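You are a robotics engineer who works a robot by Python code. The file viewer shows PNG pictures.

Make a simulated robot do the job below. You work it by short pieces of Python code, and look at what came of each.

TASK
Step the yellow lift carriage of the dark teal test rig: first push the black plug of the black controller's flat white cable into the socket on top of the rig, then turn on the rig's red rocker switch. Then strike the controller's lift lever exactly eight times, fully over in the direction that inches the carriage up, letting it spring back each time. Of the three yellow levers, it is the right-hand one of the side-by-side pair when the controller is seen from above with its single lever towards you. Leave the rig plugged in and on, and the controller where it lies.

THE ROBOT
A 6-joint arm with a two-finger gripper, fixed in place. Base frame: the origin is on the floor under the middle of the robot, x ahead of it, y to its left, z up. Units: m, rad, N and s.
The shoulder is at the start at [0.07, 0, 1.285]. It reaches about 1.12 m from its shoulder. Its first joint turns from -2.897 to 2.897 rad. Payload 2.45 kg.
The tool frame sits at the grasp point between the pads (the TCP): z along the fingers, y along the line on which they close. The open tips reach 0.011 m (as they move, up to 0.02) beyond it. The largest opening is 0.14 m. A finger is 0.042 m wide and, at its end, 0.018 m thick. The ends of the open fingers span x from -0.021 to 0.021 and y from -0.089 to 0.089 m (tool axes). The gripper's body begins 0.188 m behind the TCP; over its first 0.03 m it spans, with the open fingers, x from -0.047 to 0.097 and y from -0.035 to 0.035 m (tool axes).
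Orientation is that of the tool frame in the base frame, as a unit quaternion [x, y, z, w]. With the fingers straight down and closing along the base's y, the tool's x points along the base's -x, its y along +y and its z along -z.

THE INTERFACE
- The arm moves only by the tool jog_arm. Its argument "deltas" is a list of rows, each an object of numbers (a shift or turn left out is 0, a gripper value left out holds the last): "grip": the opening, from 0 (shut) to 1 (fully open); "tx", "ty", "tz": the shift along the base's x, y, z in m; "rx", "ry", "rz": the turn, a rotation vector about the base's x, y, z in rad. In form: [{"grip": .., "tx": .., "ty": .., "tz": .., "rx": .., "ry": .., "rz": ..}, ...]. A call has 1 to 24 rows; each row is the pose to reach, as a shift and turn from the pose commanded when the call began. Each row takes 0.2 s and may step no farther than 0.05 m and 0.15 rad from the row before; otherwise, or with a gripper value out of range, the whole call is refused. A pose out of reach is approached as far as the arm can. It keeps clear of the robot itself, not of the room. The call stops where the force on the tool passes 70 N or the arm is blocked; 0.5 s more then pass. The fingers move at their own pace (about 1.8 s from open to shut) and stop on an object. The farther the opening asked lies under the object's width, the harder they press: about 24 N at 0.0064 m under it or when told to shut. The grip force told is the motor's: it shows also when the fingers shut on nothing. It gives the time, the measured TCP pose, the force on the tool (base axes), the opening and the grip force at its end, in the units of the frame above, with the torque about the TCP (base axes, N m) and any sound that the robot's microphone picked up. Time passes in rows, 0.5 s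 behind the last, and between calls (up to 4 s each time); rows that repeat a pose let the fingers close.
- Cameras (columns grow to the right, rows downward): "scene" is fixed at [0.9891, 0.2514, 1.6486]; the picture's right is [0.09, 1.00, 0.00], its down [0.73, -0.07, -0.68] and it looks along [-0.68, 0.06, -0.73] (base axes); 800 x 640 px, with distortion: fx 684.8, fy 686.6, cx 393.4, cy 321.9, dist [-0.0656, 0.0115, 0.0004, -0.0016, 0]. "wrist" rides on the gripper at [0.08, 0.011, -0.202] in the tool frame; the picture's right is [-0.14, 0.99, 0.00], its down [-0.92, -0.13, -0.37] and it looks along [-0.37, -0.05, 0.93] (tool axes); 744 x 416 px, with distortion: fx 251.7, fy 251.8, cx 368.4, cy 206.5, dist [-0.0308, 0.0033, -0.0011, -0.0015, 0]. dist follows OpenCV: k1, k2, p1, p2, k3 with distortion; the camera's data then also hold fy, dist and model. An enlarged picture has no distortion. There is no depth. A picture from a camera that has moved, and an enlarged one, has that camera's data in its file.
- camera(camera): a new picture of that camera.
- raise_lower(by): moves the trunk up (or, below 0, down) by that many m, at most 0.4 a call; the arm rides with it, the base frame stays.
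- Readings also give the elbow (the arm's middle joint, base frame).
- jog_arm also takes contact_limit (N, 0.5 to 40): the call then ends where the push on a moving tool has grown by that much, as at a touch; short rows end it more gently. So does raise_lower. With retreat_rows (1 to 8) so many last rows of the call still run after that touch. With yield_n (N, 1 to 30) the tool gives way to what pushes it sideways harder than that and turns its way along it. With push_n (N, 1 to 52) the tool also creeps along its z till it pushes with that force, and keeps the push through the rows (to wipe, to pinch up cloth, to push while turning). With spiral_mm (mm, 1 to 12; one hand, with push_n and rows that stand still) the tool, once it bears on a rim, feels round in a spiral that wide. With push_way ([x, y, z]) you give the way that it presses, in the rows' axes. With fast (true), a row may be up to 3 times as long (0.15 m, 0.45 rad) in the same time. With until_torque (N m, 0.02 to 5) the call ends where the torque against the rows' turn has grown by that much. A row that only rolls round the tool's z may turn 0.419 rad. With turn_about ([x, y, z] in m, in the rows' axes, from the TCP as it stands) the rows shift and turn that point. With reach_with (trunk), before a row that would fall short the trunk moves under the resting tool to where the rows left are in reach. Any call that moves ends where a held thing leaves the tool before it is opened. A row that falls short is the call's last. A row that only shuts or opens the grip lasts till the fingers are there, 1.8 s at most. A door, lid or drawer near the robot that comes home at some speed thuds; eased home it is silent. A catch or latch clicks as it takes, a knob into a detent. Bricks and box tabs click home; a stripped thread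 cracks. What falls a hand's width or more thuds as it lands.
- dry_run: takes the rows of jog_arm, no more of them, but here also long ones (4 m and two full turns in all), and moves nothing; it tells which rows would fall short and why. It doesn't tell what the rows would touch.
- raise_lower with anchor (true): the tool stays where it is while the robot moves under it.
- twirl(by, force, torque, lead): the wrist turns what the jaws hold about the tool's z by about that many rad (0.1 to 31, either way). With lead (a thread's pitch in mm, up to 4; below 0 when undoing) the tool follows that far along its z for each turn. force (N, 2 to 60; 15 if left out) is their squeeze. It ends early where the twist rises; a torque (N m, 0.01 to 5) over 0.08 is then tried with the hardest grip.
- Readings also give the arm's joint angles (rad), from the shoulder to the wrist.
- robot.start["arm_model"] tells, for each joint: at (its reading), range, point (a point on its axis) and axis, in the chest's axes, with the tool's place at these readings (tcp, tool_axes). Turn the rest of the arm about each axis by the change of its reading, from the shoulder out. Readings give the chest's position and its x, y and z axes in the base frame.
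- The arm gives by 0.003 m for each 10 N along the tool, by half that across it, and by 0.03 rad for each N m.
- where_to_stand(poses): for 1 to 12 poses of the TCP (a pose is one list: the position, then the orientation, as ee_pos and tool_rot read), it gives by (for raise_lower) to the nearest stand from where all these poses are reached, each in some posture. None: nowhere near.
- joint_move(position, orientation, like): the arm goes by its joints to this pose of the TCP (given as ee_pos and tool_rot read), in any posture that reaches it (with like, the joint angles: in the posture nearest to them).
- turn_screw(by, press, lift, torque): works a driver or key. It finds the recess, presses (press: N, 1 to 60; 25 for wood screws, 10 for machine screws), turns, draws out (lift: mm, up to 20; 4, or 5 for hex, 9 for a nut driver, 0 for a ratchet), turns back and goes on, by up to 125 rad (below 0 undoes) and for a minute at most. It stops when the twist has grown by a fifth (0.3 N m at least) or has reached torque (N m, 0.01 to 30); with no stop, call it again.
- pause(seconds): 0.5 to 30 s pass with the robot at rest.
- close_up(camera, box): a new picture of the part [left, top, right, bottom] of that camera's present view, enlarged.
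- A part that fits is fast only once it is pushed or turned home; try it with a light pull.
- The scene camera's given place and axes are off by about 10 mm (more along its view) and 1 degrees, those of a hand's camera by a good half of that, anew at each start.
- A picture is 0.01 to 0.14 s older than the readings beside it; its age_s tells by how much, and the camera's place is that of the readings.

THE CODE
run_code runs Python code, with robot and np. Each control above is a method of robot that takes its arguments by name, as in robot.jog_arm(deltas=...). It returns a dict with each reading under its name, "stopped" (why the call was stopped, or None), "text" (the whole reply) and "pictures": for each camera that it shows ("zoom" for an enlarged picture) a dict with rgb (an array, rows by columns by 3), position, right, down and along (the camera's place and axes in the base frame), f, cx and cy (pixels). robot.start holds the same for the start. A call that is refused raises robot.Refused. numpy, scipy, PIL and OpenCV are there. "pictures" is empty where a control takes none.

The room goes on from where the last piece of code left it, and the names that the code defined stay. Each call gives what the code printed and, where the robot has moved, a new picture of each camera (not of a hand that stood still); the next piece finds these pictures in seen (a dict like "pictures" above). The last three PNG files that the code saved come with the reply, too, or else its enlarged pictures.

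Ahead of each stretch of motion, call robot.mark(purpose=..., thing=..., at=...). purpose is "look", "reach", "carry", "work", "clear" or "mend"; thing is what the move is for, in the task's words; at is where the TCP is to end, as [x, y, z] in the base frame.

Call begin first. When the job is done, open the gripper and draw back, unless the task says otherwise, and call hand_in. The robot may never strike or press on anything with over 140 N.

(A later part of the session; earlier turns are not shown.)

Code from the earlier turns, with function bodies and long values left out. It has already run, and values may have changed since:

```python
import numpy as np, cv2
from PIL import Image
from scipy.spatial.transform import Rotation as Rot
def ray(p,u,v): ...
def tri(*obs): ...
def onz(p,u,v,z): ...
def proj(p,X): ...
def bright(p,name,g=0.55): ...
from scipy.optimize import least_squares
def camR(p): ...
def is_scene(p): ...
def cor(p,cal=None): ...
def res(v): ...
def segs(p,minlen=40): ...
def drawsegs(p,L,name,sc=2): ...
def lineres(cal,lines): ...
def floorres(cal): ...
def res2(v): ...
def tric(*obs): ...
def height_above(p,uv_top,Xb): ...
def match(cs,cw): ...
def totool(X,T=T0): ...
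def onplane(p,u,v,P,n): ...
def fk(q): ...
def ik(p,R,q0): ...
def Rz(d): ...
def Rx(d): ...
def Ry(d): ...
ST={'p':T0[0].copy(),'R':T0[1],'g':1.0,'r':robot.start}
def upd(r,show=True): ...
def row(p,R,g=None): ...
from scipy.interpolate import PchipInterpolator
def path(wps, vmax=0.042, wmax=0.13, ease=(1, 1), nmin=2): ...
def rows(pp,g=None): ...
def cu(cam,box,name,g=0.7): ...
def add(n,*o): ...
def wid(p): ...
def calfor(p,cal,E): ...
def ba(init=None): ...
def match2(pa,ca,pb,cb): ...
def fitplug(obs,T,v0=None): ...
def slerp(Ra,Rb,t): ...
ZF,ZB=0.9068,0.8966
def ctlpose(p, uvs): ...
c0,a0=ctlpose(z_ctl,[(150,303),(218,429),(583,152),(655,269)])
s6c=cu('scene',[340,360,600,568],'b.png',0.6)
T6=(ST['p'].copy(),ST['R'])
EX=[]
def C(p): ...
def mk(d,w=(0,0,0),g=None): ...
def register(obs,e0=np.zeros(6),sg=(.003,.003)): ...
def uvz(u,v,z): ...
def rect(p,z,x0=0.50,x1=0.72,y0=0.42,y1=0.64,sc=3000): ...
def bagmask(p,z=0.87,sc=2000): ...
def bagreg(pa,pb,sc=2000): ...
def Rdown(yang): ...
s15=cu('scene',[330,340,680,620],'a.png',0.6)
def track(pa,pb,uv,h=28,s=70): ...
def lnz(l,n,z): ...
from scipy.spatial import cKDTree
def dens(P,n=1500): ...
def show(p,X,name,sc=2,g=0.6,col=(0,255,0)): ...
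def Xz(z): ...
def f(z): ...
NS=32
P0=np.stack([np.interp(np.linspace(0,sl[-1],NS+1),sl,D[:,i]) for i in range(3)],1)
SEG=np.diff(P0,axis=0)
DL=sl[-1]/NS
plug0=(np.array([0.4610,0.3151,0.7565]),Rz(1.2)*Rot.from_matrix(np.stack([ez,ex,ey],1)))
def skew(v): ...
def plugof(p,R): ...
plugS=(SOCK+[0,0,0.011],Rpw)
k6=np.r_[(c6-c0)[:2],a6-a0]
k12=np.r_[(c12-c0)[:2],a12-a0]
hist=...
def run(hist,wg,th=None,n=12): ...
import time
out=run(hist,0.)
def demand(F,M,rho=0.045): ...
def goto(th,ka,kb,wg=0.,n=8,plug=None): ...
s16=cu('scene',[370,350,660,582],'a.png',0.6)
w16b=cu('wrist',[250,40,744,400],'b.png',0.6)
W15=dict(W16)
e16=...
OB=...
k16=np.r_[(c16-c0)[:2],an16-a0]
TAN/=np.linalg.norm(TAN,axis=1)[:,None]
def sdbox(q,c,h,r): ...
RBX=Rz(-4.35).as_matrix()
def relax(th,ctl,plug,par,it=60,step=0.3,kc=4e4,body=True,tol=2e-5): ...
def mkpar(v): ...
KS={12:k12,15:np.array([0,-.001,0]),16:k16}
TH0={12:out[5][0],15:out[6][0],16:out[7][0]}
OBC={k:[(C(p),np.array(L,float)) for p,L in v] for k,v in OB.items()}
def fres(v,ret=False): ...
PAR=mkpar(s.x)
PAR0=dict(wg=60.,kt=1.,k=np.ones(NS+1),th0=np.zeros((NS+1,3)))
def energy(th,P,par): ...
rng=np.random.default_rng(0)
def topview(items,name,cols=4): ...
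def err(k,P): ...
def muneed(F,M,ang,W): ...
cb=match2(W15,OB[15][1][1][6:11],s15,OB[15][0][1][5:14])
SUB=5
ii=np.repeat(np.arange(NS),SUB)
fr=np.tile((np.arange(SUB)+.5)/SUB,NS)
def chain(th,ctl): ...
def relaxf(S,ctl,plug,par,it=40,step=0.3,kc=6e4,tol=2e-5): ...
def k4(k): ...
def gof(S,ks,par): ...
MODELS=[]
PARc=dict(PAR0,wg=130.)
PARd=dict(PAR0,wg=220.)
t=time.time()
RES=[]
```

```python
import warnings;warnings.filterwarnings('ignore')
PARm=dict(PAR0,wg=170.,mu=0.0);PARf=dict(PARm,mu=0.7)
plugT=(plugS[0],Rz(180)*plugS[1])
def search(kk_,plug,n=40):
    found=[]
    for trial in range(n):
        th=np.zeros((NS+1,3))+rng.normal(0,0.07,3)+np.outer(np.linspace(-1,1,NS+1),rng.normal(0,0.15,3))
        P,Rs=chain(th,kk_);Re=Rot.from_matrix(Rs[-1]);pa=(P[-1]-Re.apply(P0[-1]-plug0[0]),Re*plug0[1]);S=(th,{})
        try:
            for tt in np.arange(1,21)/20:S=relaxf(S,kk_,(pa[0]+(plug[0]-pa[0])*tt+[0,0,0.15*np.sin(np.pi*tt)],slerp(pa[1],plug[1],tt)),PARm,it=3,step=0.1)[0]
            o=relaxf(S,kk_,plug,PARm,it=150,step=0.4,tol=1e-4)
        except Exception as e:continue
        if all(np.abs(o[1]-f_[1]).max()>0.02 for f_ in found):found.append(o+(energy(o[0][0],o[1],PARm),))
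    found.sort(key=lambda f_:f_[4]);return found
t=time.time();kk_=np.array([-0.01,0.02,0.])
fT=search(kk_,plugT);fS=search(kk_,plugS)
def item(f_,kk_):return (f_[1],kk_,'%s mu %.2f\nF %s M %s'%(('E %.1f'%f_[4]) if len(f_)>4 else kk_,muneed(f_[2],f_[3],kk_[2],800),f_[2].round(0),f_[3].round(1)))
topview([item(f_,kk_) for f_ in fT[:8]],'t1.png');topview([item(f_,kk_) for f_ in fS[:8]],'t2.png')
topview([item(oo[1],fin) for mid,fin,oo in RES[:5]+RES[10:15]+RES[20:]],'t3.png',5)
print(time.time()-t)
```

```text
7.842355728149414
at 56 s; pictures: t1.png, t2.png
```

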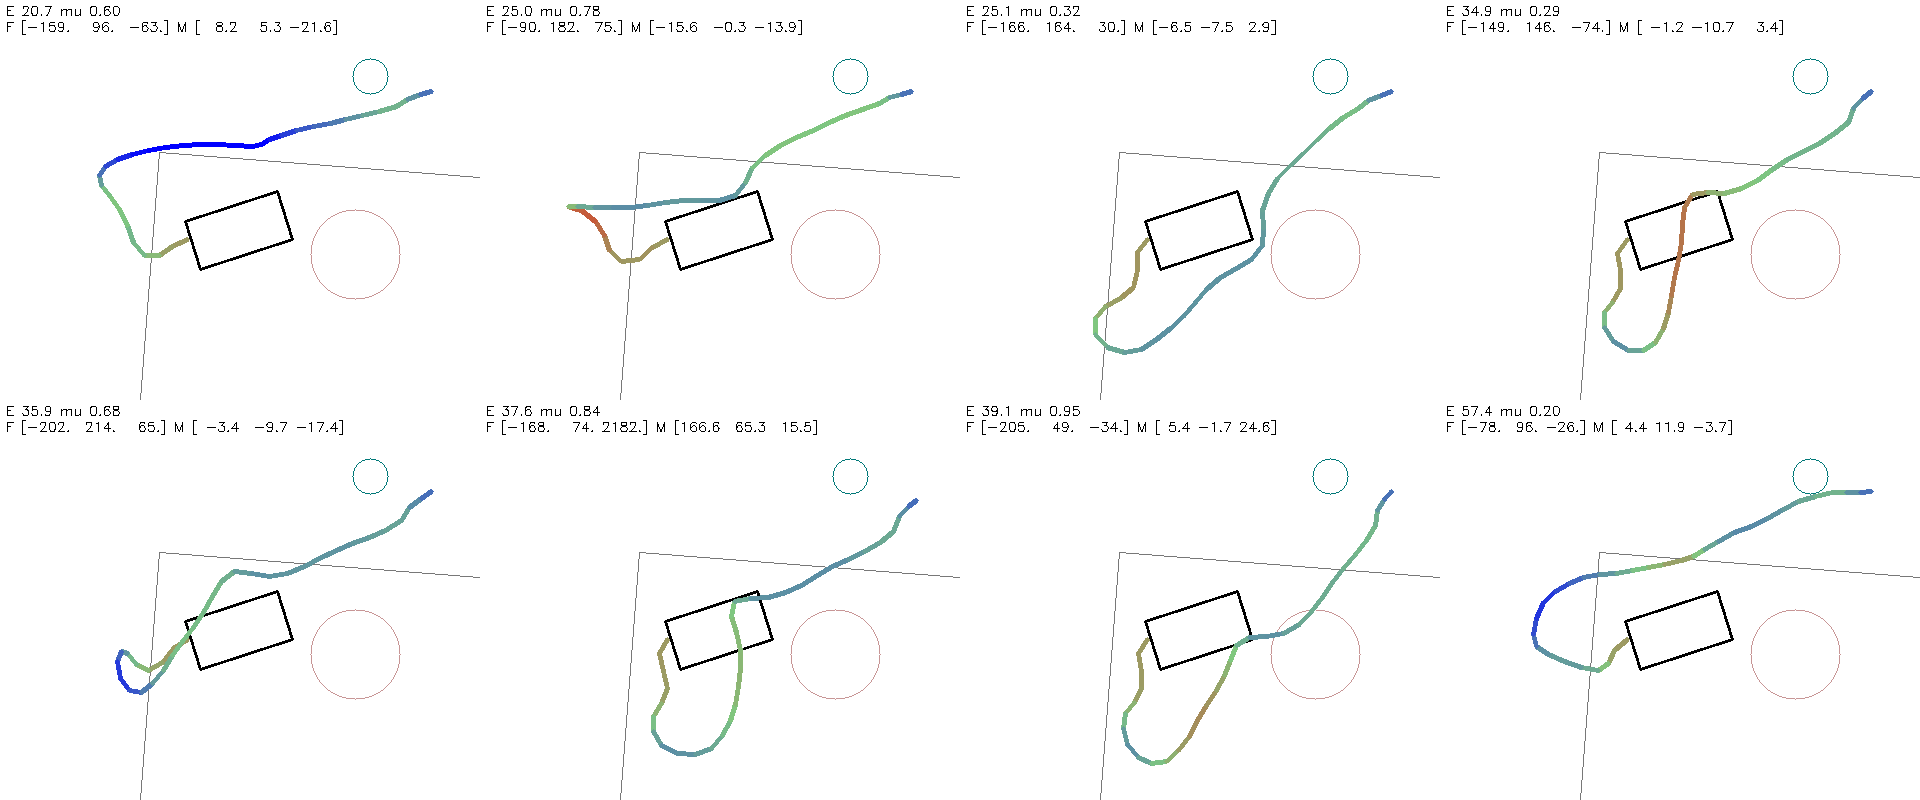

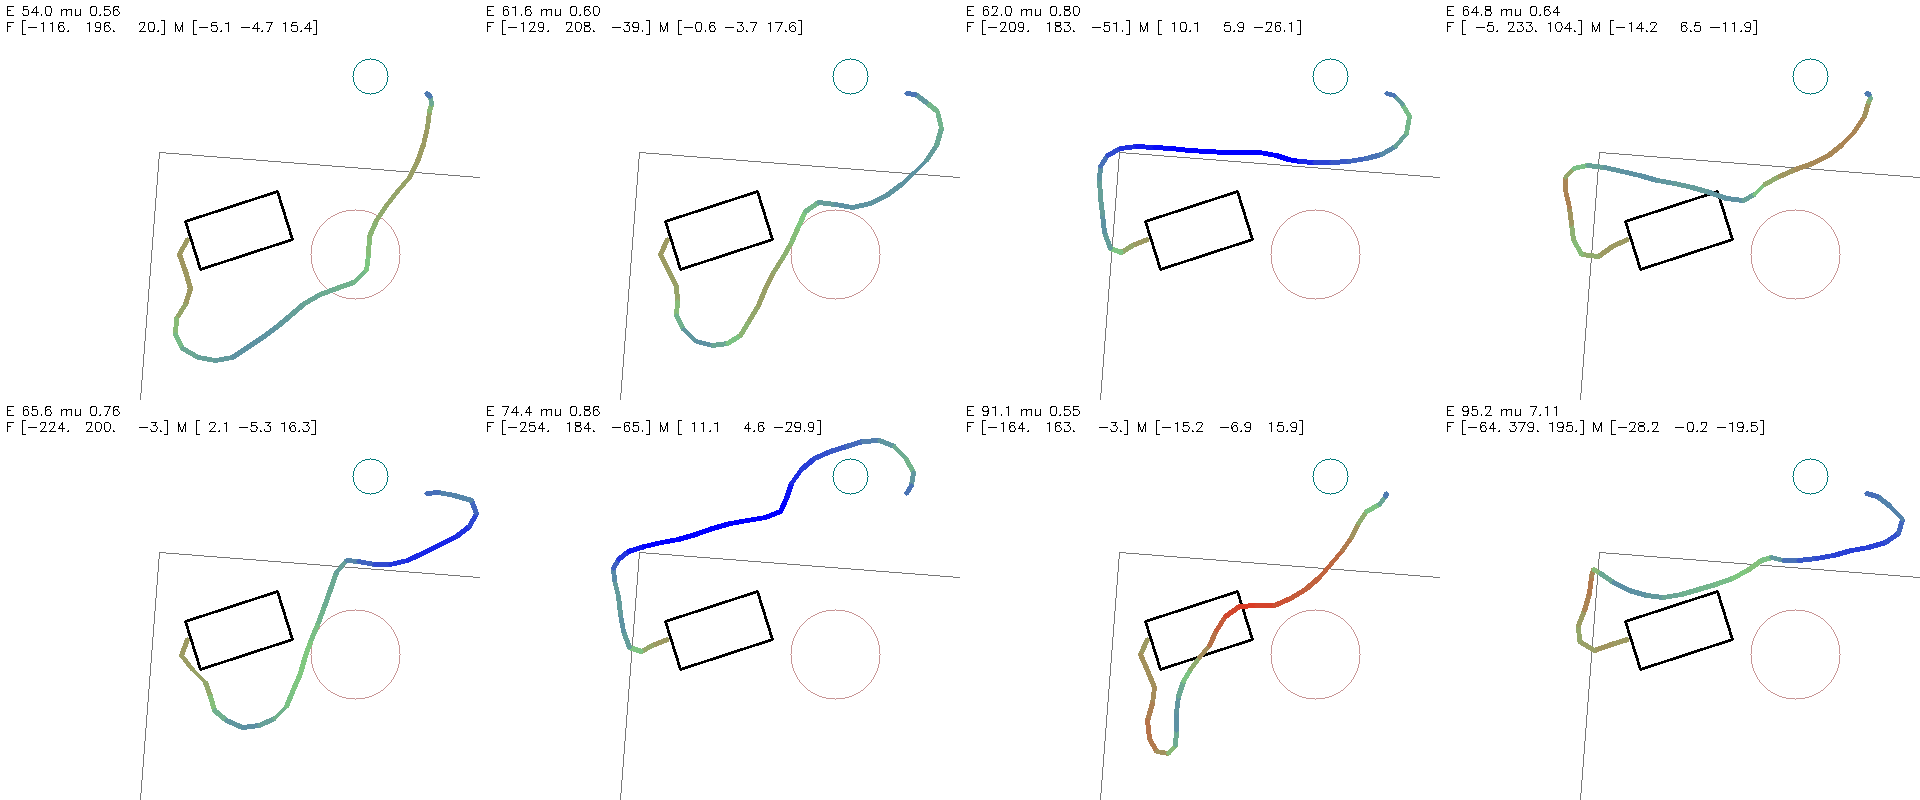

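```python
def slip(F,M,ang,W):
    Rr=Rz(a0+ang);F=Rr.inv().apply(F);M=Rr.inv().apply(M);c=np.array([[a*.041,b*.019] for a in(-1,1) for b in(-1,1)])
    Nt=max(W-F[2],50);cop=np.array([M[1]-W*0.003,-M[0]])/Nt;u=np.clip(cop/[.041,.019],-.95,.95)
    Nn=Nt*(1+np.sign(c[:,0])*u[0])*(1+np.sign(c[:,1])*u[1])/4
    G=np.array([[[1,0,-y],[0,1,x]] for x,y in c]);w=np.r_[F[:2],M[2]];sp=np.ones(4)
    for _ in range(25):
        v=np.linalg.solve(np.einsum('n,nij,nik->jk',Nn/sp,G,G),w);sp=np.linalg.norm(G@v,axis=1);v=v/sp.max();sp=sp/sp.max()+1e-3
    return (w@v)/(Nn@sp),np.r_[Rr.apply([v[0],v[1],0])[:2],np.degrees(v[2]),0]
def free(S,k,plug,par,mu,W,n=100):
    k=k4(k)
    for i in range(n):
        o=relaxf(S,k,plug,par,it=4,step=0.2);S=o[0];m,v=slip(o[2],o[3],k[2],W)
        if m>mu:k=k+v*min(0.0015,0.03*(m-mu))
    return o,k,m
OBC[6]=[(C(s6c),np.array([(350,277),(300,291),(250,287),(222,262),(212,205),(185,152),(130,122),(70,142),(44,195),(62,260),(110,305),(200,340),(270,366),(315,362),(350,330),(375,262),(410,222),(480,186),(560,149),(640,79),(680,43),(720,44)],float))]
t=time.time();ims=[]
for mu in [0.3,0.4,0.5,0.6]:
    S=(np.zeros((NS+1,3)),{});k=np.zeros(4);line=[]
    for j,((ka,pa),(kb,pb)) in enumerate(zip(hist[:6],hist[1:7])):
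        for tt in np.arange(1,41)/40:o,k,m=free(S,k,(pa[0]+(pb[0]-pa[0])*tt,slerp(pa[1],pb[1],tt)),PARf,mu,800,n=3 if tt<1 else 30);S=o[0]
        if j==4:ims.append(show(s6c,o[1],None,1)[::2,::2])
        if j>=4:print(mu,j,k,round(m,2),o[2].round(0),o[3].round(1),err(6 if j==4 else 12,o[1]))
print(k6,k12,time.time()-t)
Image.fromarray(np.hstack(ims)).save('t4.png')
```

```text
0.3 4 [-0.0024  0.0289 38.8329  0.    ] 0.37 [-99.  96.  31.] [-5.9 -6.4  9.9] 129.2
0.3 5 [-0.0075  0.0558 75.699   0.    ] 0.3 [-90.  52.   9.] [-2.2 -4.3  8.7] 187.4
0.4 4 [0. 0. 0. 0.] 0.35 [-101.  162.   43.] [-9.2 -5.4  7.8] 90.3
0.4 5 [-0.0105  0.048  72.2698  0.    ] 0.41 [-95.  77.   6.] [-3.1 -3.7 12.5] 180.2
0.5 4 [0. 0. 0. 0.] 0.35 [-101.  162.   43.] [-9.2 -5.4  7.8] 90.3
0.5 5 [-0.0072  0.0095 17.5595  0.    ] 0.53 [-158.  157.   27.] [-4.7 -6.6 14.5] 143.6
0.6 4 [0. 0. 0. 0.] 0.35 [-101.  162.   43.] [-9.2 -5.4  7.8] 90.3
0.6 5 [0. 0. 0. 0.] 0.53 [-156.  187.   31.] [-4.9 -6.7 12.7] 135.4
[ -0.0161   0.0265 -45.5985] [ -0.0239   0.0516 -84.9858] 9.265376091003418
at 56 s; pictures: t4.png
```

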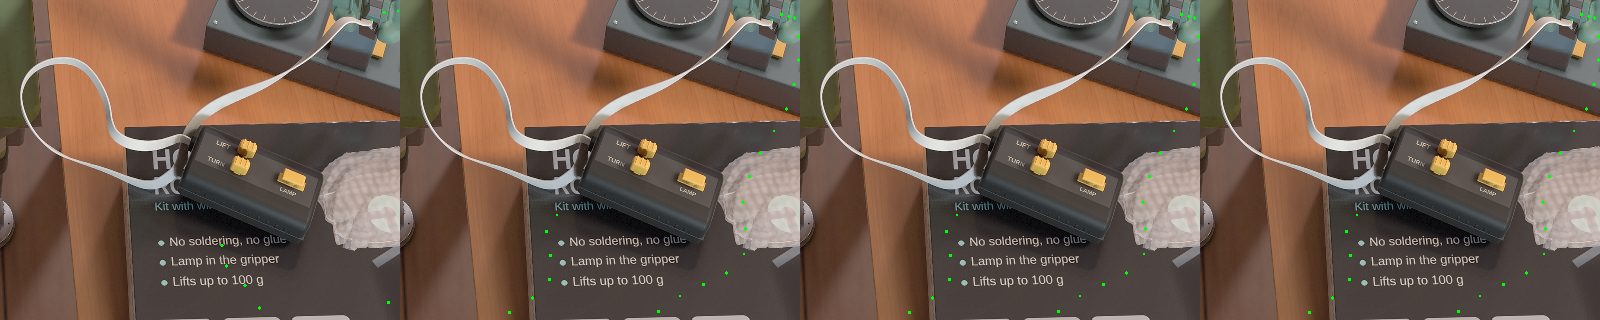

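View /workdir/runs/start0/t3.png

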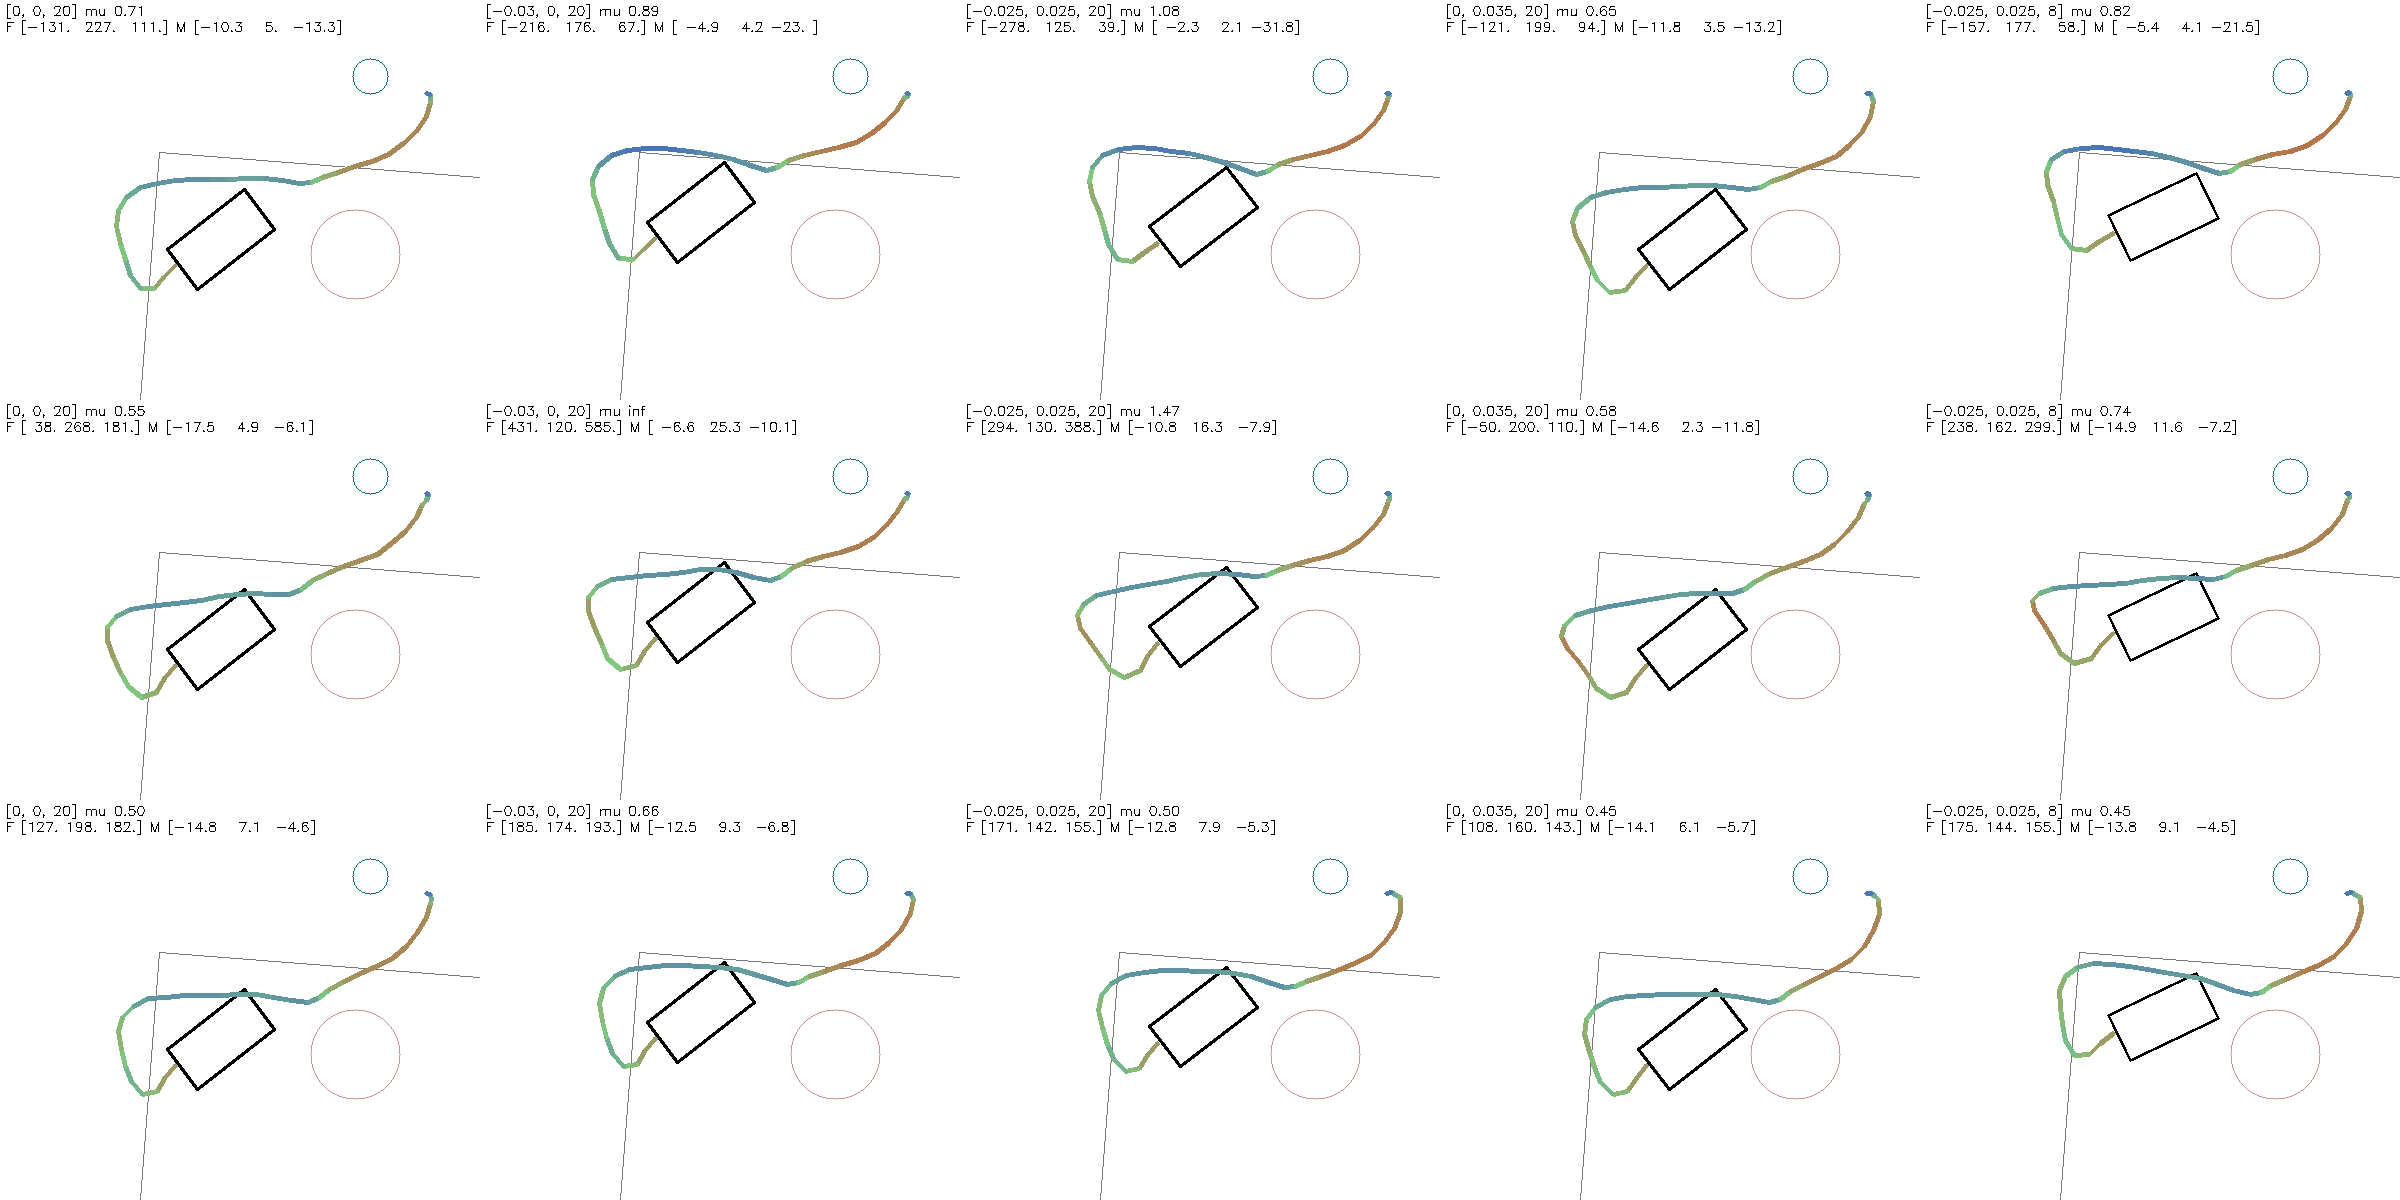

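```python
import inspect
def relaxpin(th,ctl,plug,par,idx,X,it=150,step=0.3,kc=1e5):
    Rt=plug[1]*plug0[1].inv();pt=plug[0]+Rt.apply(P0[-1]-plug0[0]);kk=par['k']/DL
    for _ in range(it):
        P,Rs=chain(th,ctl);Fx=np.zeros((NS+1,3));Fx[:,2]=-par['wg']*DL;Fe=Fx.copy();d=X-P[idx];d*=min(1,0.01/np.linalg.norm(d));Fx[idx]+=kc*d
        Ja=-skew(P[idx]-P);Ja[idx:]=0;Ja=Ja.transpose(1,0,2).reshape(3,-1);H=np.diag(np.repeat(kk,3))/step+kc*Ja.T@Ja
        Fs=np.cumsum(Fx[::-1],0)[::-1];Ms=np.cumsum(np.cross(P,Fx)[::-1],0)[::-1]-np.cross(P,Fs)
        g=(Ms-np.einsum('nij,nj->ni',Rs[:-1],kk[:,None]*(th-par['th0']))).ravel()
        J=np.vstack([np.hstack(list(-skew(P[-1]-P))),np.tile(np.eye(3),NS+1)]);e=np.r_[pt-P[-1],(Rt*Rot.from_matrix(Rs[-1]).inv()).as_rotvec()]
        sol=np.linalg.solve(np.block([[H,-J.T],[J,np.zeros((6,6))]]),np.r_[g,e]);dw=sol[:-6].reshape(-1,3);lam=sol[-6:]
        th=(Rot.from_rotvec(np.einsum('nji,nj->ni',Rs[:-1],dw))*Rot.from_rotvec(th)).as_rotvec()
    cc=np.r_[c0[:2]+ctl[:2],0.85]
    return th,P,lam[:3]+Fe.sum(0),lam[3:]+np.cross(P[-1]-cc,lam[:3])+np.cross(P-cc,Fe).sum(0)
ims=[]
for idx in [17,18,19,20]:
    for z in [0.865,0.88]:
        o=relaxpin(out[4][0],k6,plugof(*T6),PARf,idx,onz(C(s6c),362,295,z));print(idx,z,err(6,o[1]),o[2].round(0),o[3].round(1),round(slip(o[2],o[3],k6[2],800)[0],2))
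        ims.append(show(s6c,o[1],None,1)[:440:2,::2])
Image.fromarray(np.vstack([np.hstack(ims[::2]),np.hstack(ims[1::2])])).save('t4.png')
t=time.time()
for mid,fin,oo in [RES[i] for i in (0,3,10,13,14,20,22,23,24)]:
    print(mid,fin)
    for mu in [0.33,0.42]:
        o,k,m=free(oo[1][0],fin,plugS,MODELS[5][1],mu,800,n=120);print('    ',mu,k[:3],round(m,2))
print(time.time()-t)
```

```text
17 0.865 20.4 [ 86. 210.   8.] [-6.5  6.2 -7.9] 0.4
17 0.88 19.4 [ 87. 181.  -8.] [-8.   6.8 -5.8] 0.32
18 0.865 18.2 [ 90. 251.  42.] [ -8.8   7.4 -10.9] 0.56
18 0.88 17.2 [ 90. 214.  21.] [-10.2   7.7  -8.2] 0.43
19 0.865 16.5 [ 89. 305. 100.] [-11.5   9.3 -14.9] 0.95
19 0.88 16.3 [ 86. 259.  72.] [-12.7   8.8 -11.4] 0.7
20 0.865 11.2 [ 64. 386. 191.] [-14.4  12.1 -20.7] 2.11
20 0.88 9.4 [ 54. 338. 149.] [-16.5   9.7 -16.2] 1.35
[] [0, 0, 20]
     0.33 [ -0.0447   0.053  -72.9726] 0.33
     0.42 [ -0.0437   0.0479 -66.1603] 0.42
[] [0, 0.035, 20]
     0.33 [ -0.0396   0.0738 -57.0737] 0.33
     0.42 [ -0.0386   0.0711 -53.0583] 0.42
[[0.0, -0.02, 35, 0.06]] [0, 0, 20]
     0.33 [ -0.0359   0.0624 -73.5039] 0.33
     0.42 [ 0.0001  0.0062 13.8706] 0.42
[[0.0, -0.02, 35, 0.06]] [0, 0.035, 20]
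     0.33 [ -0.0399   0.073  -57.1377] 0.33
     0.42 [ -0.0387   0.0701 -52.9165] 0.42
[[0.0, -0.02, 35, 0.06]] [-0.025, 0.025, 8]
     0.33 [ -0.0463   0.064  -55.6354] 0.33
     0.42 [-0.023   0.0281  3.6425] 0.42
[[0.03, -0.02, 20, 0.06], [0.03, -0.02, 20, 0.0]] [0, 0, 20]
     0.33 [ -0.0319   0.0664 -75.3258] 0.33
     0.42 [ 0.0004  0.0008 18.8022] 0.42
[[0.03, -0.02, 20, 0.06], [0.03, -0.02, 20, 0.0]] [-0.025, 0.025, 20]
     0.33 [ -0.0395   0.0782 -57.0014] 0.33
     0.42 [-0.0242  0.0264 17.9707] 0.42
[[0.03, -0.02, 20, 0.06], [0.03, -0.02, 20, 0.0]] [0, 0.035, 20]
     0.33 [ -0.0261   0.0889 -61.1261] 0.33
     0.42 [ 0.0002  0.0353 19.5167] 0.42
[[0.03, -0.02, 20, 0.06], [0.03, -0.02, 20, 0.0]] [-0.025, 0.025, 8]
     0.33 [ -0.0398   0.0726 -60.1085] 0.33
     0.42 [-0.0248  0.0252  7.6188] 0.41
6.509031772613525
at 56 s; pictures: t4.png
```

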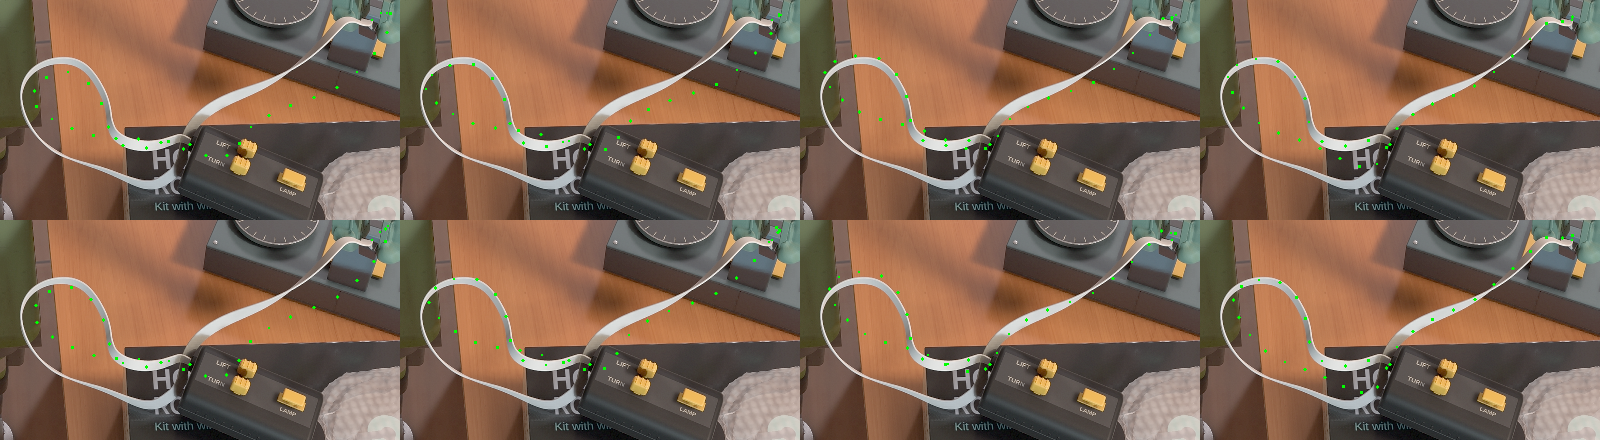

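```python
o=relaxpin(out[4][0],k6,plugof(*T6),PARf,20,onz(C(s6c),362,295,0.875));print('limit',slip(o[2],o[3],k6[2],1400)[0])
items=[]
for ks in [[[0,0,0]],[[0,0,0],[0.015,0,0,0.035],[0.03,0,0,0.003],[0,0.005,8]],[[0,0,0],[0.02,0,0,0.05],[0.035,0,0,0.003],[0,0.005,8]],[[0,0,0],[0.03,-.005,8,0.04],[0.045,-.005,8,0.003],[0,0.005,6]],[[0,0,0],[0.0,0,0,0.05],[0,0.005,8]]]:
    oo=[gof(o16[0],[k16]+ks,par) for nm,par,o16 in [MODELS[1],MODELS[5],MODELS[7]]]
    print(ks,[round(float(slip(o[2],o[3],ks[-1][2],1400)[0]),2) for o in oo],oo[1][2].round(0),oo[1][3].round(1))
    if len(ks)==4:
        for j in (2,3,4):items.append(item(gof(MODELS[5][2][0],[k16]+ks[:j],MODELS[5][1]),ks[j-1]))
topview(items,'t5.png',3)
```

```text
limit 0.5538614387281325
[[0, 0, 0]] [0.35, 0.47, 0.5] [-126.  238.   74.] [ -6.6   5.4 -23. ]
[[0, 0, 0], [0.015, 0, 0, 0.035], [0.03, 0, 0, 0.003], [0, 0.005, 8]] [0.38, 0.26, 0.3] [105. 262. 123.] [-20.6   4.9  -5.4]
[[0, 0, 0], [0.02, 0, 0, 0.05], [0.035, 0, 0, 0.003], [0, 0.005, 8]] [0.38, 0.24, 0.28] [ 99. 247. 110.] [-20.6   4.5  -5. ]
[[0, 0, 0], [0.03, -0.005, 8, 0.04], [0.045, -0.005, 8, 0.003], [0, 0.005, 6]] [0.39, 0.23, 0.26] [136. 224. 169.] [-19.    7.6  -3.2]
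[[0, 0, 0], [0.0, 0, 0, 0.05], [0, 0.005, 8]] [0.34, 0.51, 0.56] [243. 274. 345.] [-14.9  14.7  -7.4]
at 56 s; pictures: t5.png
```

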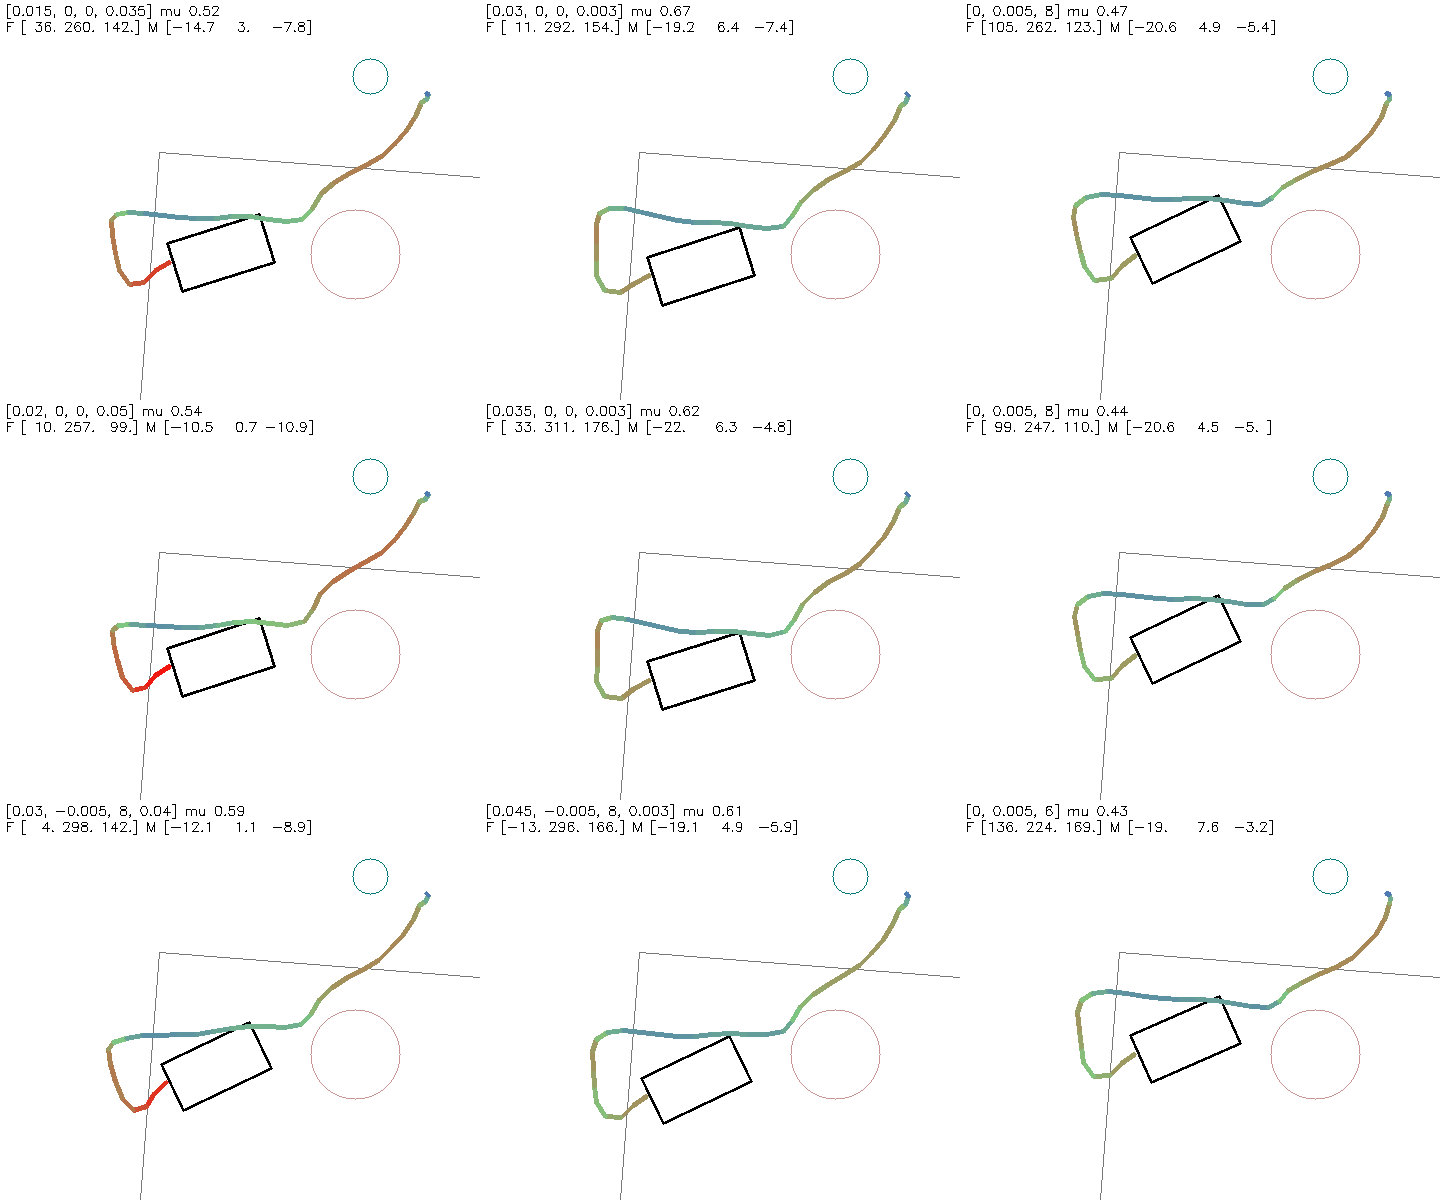

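```python
robot.mark(purpose='mend',thing='black controller',at=ST['p'].tolist())
r=upd(robot.jog_arm(deltas=[mk([0,0,0],g=0.32)]))
T17=(ST['p'].copy(),ST['R'])
s17c=cu('scene',[425,440,550,540],'a.png',0.6)
w17=cu('wrist',[260,110,510,270],'b.png',0.6)
```

```text
time_s: 57.1
ee_pos: [0.6146, 0.4091, 0.8937]
tool_rot: [0.809, -0.588, 0.001, 0.0]
ft_force: [0.0, -0.9, 0.7]
mean force: [-0.27, -0.1, 0.71]
ft_torque: [-0.05, 0.03, -0.04]
gripper_width: 0.0608
finger_force: 23.6
joint angles: [-0.646, 1.052, 0.0, 1.3, -0.003, 0.787, -1.236]
elbow: [0.375, 0.2284, 1.4551]
joints allow a turn about the tool's z of: [4.189, -1.745]
trunk travel left (down, up): [-0.095, 0.135]
chest position: [0.0405, 0.0002, 1.2849]
chest axes: [[1.0, 0.0, 0.0001], [0.0, 1.0, 0.0], [-0.0001, 0.0, 1.0]]
at 57 s; pictures: scene, wrist, a.png, b.png
```

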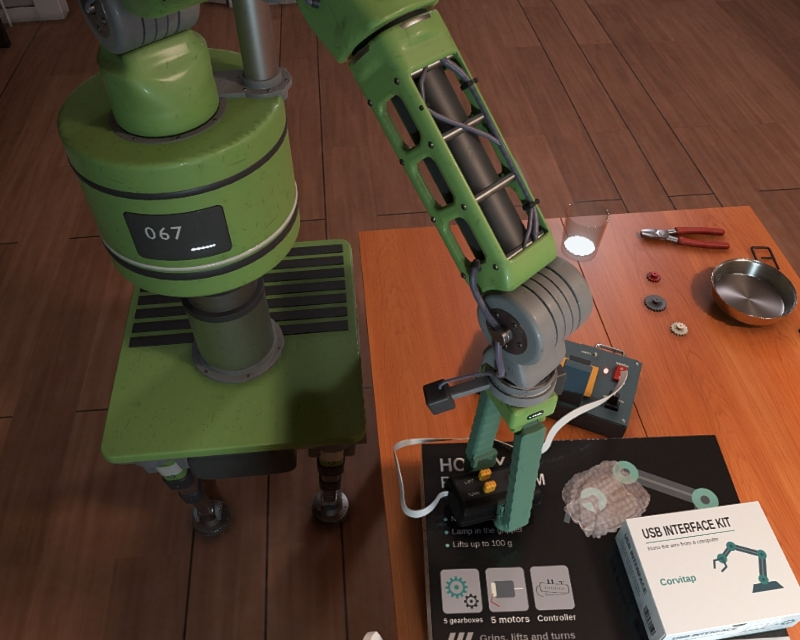

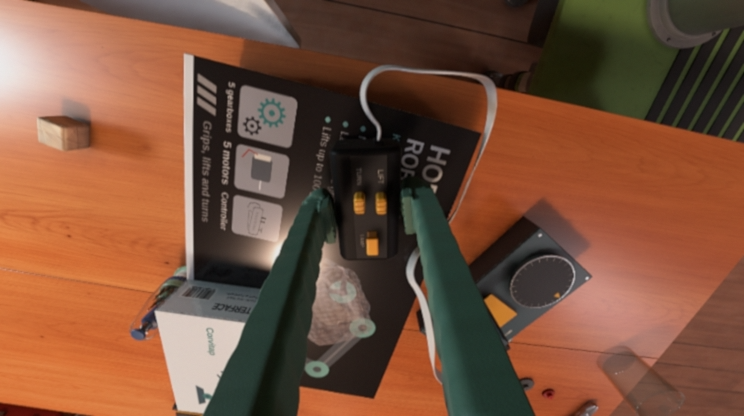

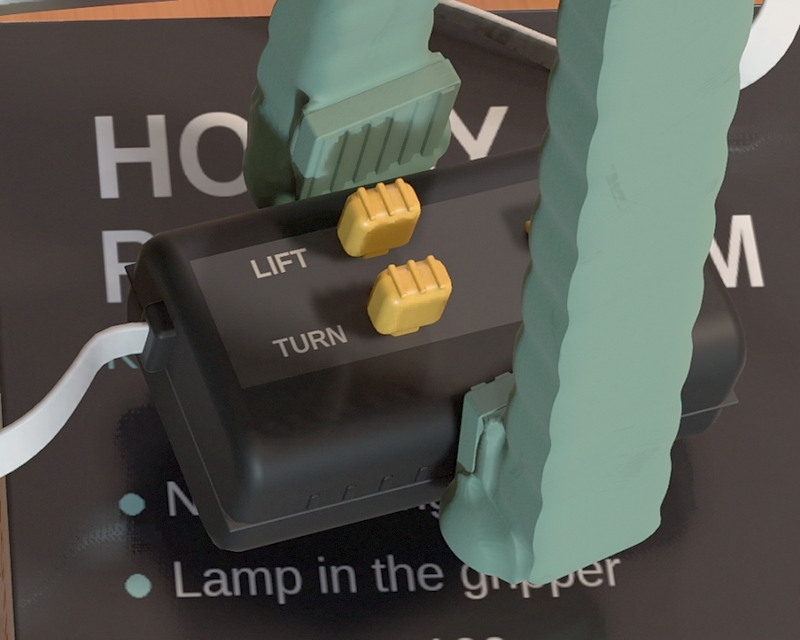

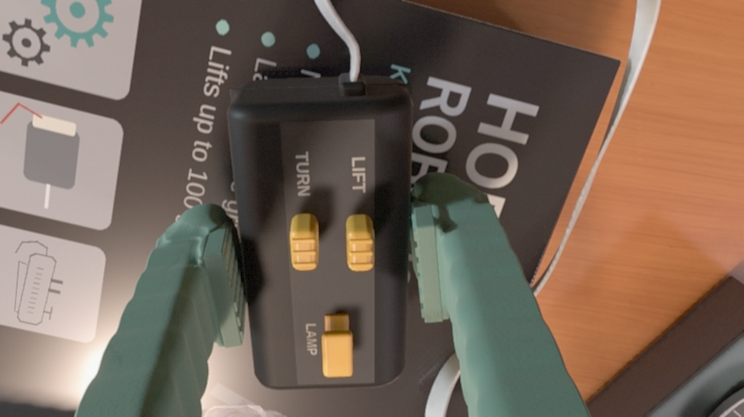

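```python
def kfrom(p,A,B,D,dz=0):
    A_=onz(C(p),*A,ZF+dz);B_=onz(C(p),*B,ZF+dz);D_=onz(C(p),*D,0.9+dz)
    D_=onz(C(p),*D,ZF+dz-0.1066*np.linalg.norm((D_-B_)[:2]))
    an=np.degrees(np.arctan2(*(D_-B_)[[1,0]]));c=(A_+B_)/2+0.0478*np.array([np.cos(np.radians(an)),np.sin(np.radians(an)),0])
    return np.r_[(c-c0)[:2],an-a0,dz]
k17=kfrom(s17c,(191,261),(242,388),(510,324));print(k17)
ta=ST['R'].apply([0.0,0,0])
def ctlrows(kf,ks,n):
    K=np.array([k4(kf)]+[k4(k) for k in ks]);K=K-K[0];d=np.linalg.norm(np.diff(K*[1,1,.001,1],axis=0),axis=1);f=PchipInterpolator(np.r_[0,np.cumsum(d)]/d.sum(),K)
    t=np.arange(1,n+1)/n;return [mk([k[0],k[1],k[3]],[0,0,np.radians(k[2])]) for k in f(t*t*(3-2*t))]
k18=np.array([0.012,0.0,0,0.032])
r=upd(robot.jog_arm(deltas=ctlrows(k17,[k17+[0.001,-0.001,0.5,0.012],k18],10)))
T18=(ST['p'].copy(),ST['R'])
s18=cu('scene',[370,350,660,582],'a.png',0.6)
w18=cu('wrist',[200,50,700,330],'b.png',0.6)
```

```text
[-0.0026  0.0088 -6.4277  0.    ]
time_s: 59.6
ee_pos: [0.6312, 0.4017, 0.9267]
tool_rot: [0.839, -0.544, 0.0, 0.003]
ft_force: [-0.1, -0.2, -1.8]
ft_torque: [0.0, 0.03, 0.01]
gripper_width: 0.0598
finger_force: 24.5
joint angles: [-0.621, 1.021, 0.0, 1.269, -0.003, 0.857, -1.365]
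elbow: [0.3769, 0.2179, 1.4686]
joints allow a turn about the tool's z of: [4.363, -1.571]
trunk travel left (down, up): [-0.095, 0.135]
chest position: [0.0408, 0.0003, 1.2849]
chest axes: [[1.0, 0.0, -0.0001], [0.0, 1.0, -0.0001], [0.0001, 0.0001, 1.0]]
at 60 s; pictures: scene, wrist, a.png, b.png
```

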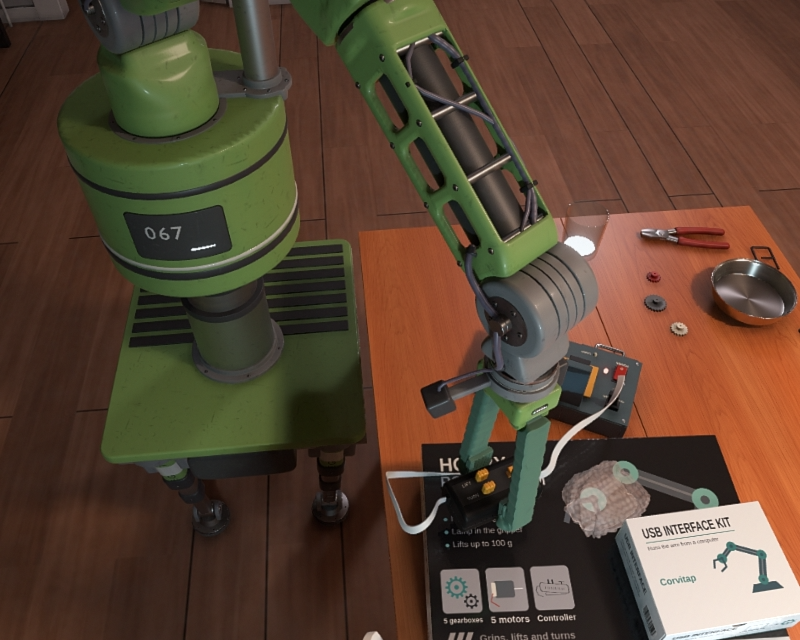

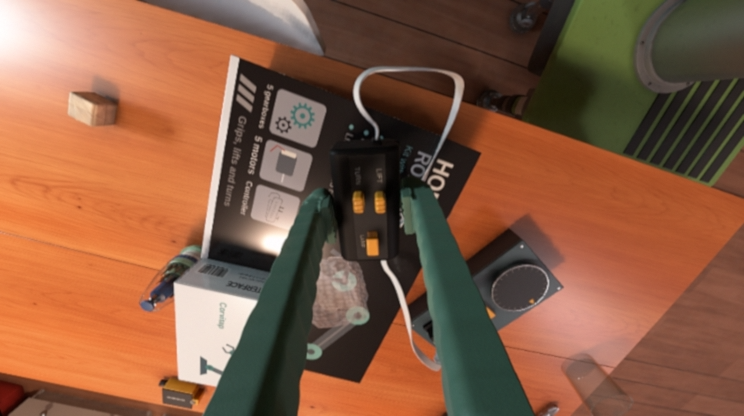

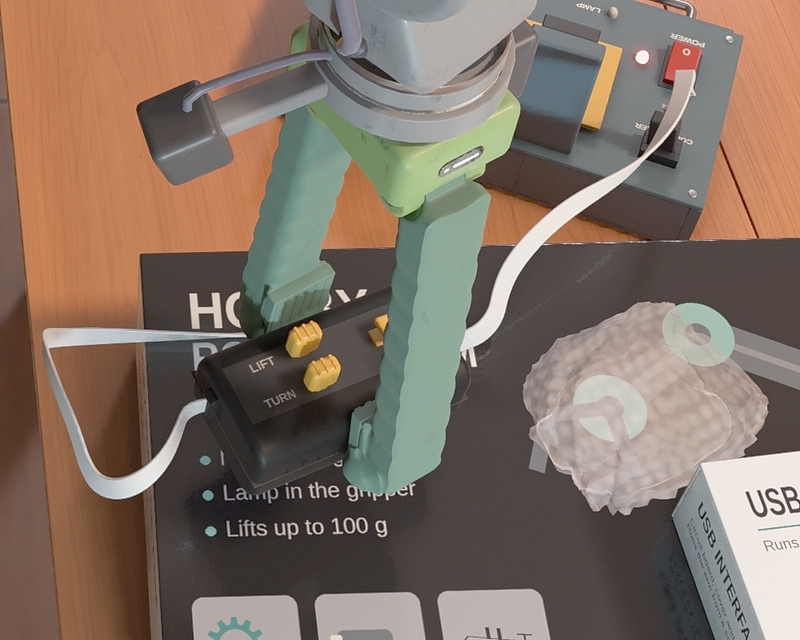

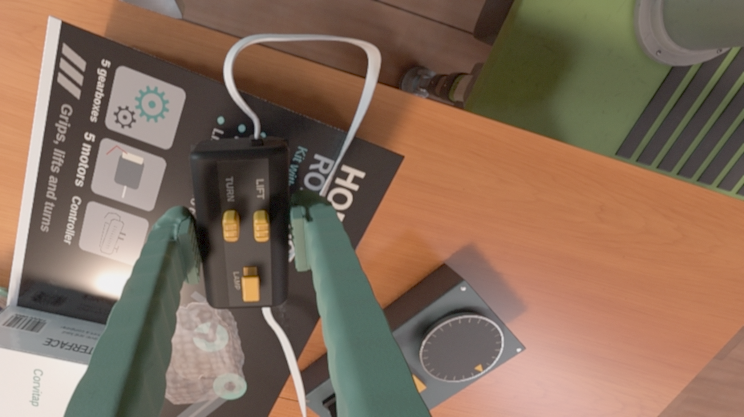

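```python
W18=seen['wrist'];EX.append((W18['position'],e16))
OB[18]=[(s18,[(190,415),(175,445),(155,472),(125,488),(98,482),(80,440),(60,385),(48,340),(70,337),(130,335),(190,336),(240,336),(472,338),(495,315),(505,275),(535,238),(580,200),(635,163),(670,120),(685,80)]),
(w18,[(255,122),(240,102),(228,75),(238,47),(270,37),(330,39),(365,45),(375,62),(365,100),(348,140),(326,190),(267,312),(283,340),(297,380),(303,410)])]
OBC[18]=[(C(p),np.array(L,float)) for p,L in OB[18]]
o=gof(MODELS[5][2][0],[k16,k17,k18],MODELS[5][1]);Pm=o[1];print(err(18,Pm))
def fitshape(k,Pm):
    def f(v):
        Dv=v.reshape(-1,3);Pd=dens(Pm+Dv,2500);r=[]
        for q,L in OBC[k]:
            uv=proj(q,Pd);d,i=cKDTree(uv).query(L);i=np.clip(i,1,len(uv)-2);t_=uv[i+1]-uv[i-1];t_/=np.linalg.norm(t_,axis=1)[:,None];e=L-uv[i]
            r.append((e[:,0]*t_[:,1]-e[:,1]*t_[:,0])/q['f']*np.linalg.norm(Pd[i]-q['position'],axis=1)/0.0015)
        return np.r_[np.concatenate(r),np.diff(Dv,2,axis=0).ravel()/0.0015,Dv.ravel()/0.03,np.minimum((Pm+Dv)[11:21,2]-0.854,0)/0.001]
    return Pm+least_squares(f,np.zeros(Pm.size),x_scale=0.001,max_nfev=12).x.reshape(-1,3)
P18=fitshape(18,Pm);print(err(18,P18));print(P18[10:24])
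def inctl(P,k):return Rz(a0+k[2]).inv().apply(P-np.r_[c0[:2]+k[:2],0.85])*1e3
print(inctl(P18[12:21],k18).round(0))
for k in [[0.035,0,0],[0.035,-.005,-8],[0.045,-.005,-8]]:print(k,inctl(P18[15:20],np.array(k)).round(0).tolist())
Image.fromarray(show(s18,P18,None,1)).save('a.png')
```

```text
7.8
0.7
[[0.5684 0.309  0.8575]
 [0.5691 0.3286 0.8566]
 [0.5705 0.3481 0.8568]
 [0.5729 0.3674 0.8577]
 [0.5741 0.3863 0.8604]
 [0.5746 0.4052 0.8626]
 [0.5773 0.4243 0.8627]
 [0.5827 0.4433 0.8613]
 [0.5883 0.4619 0.8612]
 [0.5886 0.4794 0.8674]
 [0.5787 0.4894 0.8784]
 [0.565  0.4982 0.8875]
 [0.5541 0.5126 0.8943]
 [0.5445 0.5293 0.8983]]
[[-28.  69.   7.]
 [-10.  61.   8.]
 [  8.  54.  10.]
 [ 25.  48.  13.]
 [ 43.  40.  13.]
 [ 59.  29.  11.]
 [ 75.  18.  11.]
 [ 92.  12.  17.]
 [104.  19.  28.]]
[0.035, 0, 0] [[32.0, 70.0, 13.0], [50.0, 62.0, 13.0], [66.0, 51.0, 11.0], [82.0, 40.0, 11.0], [99.0, 34.0, 17.0]]
[0.035, -0.005, -8] [[27.0, 73.0, 13.0], [46.0, 67.0, 13.0], [63.0, 59.0, 11.0], [81.0, 50.0, 11.0], [98.0, 47.0, 17.0]]
[0.045, -0.005, -8] [[29.0, 83.0, 13.0], [47.0, 77.0, 13.0], [65.0, 68.0, 11.0], [83.0, 60.0, 11.0], [100.0, 57.0, 17.0]]
at 60 s; pictures: a.png
```

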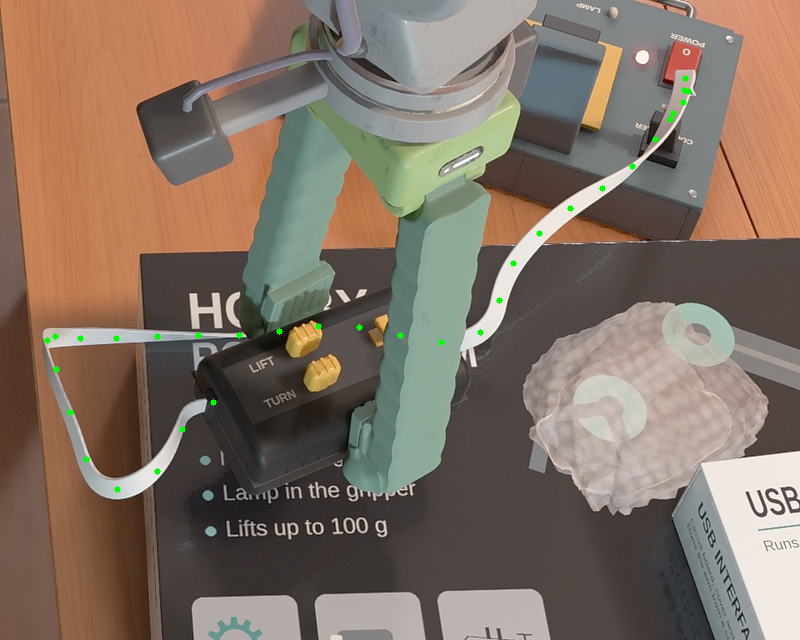

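```python
k19=np.array([0.009,0.001,3,0.0015])
robot.mark(purpose='mend',thing='black controller',at=(ST['p']+[k19[0]-k18[0],k19[1]-k18[1],-0.032]).tolist())
rr=ctlrows(k18,[[0.018,-0.001,0,0.017],[0.016,-0.001,0.5,0.004],k19],10)
last=rr[-1]
rr+=[dict(last,tz=last['tz']-z) for z in (0.001,0.0017)]
r=upd(robot.jog_arm(deltas=rr,contact_limit=5))
T19=(ST['p'].copy(),ST['R'])
s19=cu('scene',[370,350,660,582],'a.png',0.6)
w19=cu('wrist',[200,50,700,330],'b.png',0.6)
```

```text
time_s: 62.3
ee_pos: [0.6276, 0.4019, 0.8936]
tool_rot: [0.853, -0.521, -0.002, 0.001]
ft_force: [0.2, 0.2, -0.7]
ft_torque: [0.02, -0.04, -0.04]
gripper_width: 0.0598
finger_force: 23.9
joint angles: [-0.623, 1.065, 0.0, 1.274, 0.003, 0.805, -1.426]
elbow: [0.3802, 0.2262, 1.4518]
joints allow a turn about the tool's z of: [4.363, -1.571]
trunk travel left (down, up): [-0.095, 0.135]
chest position: [0.0405, 0.0002, 1.2849]
chest axes: [[1.0, 0.0, 0.0001], [0.0, 1.0, 0.0], [-0.0001, 0.0, 1.0]]
at 62 s; pictures: scene, wrist, a.png, b.png
```

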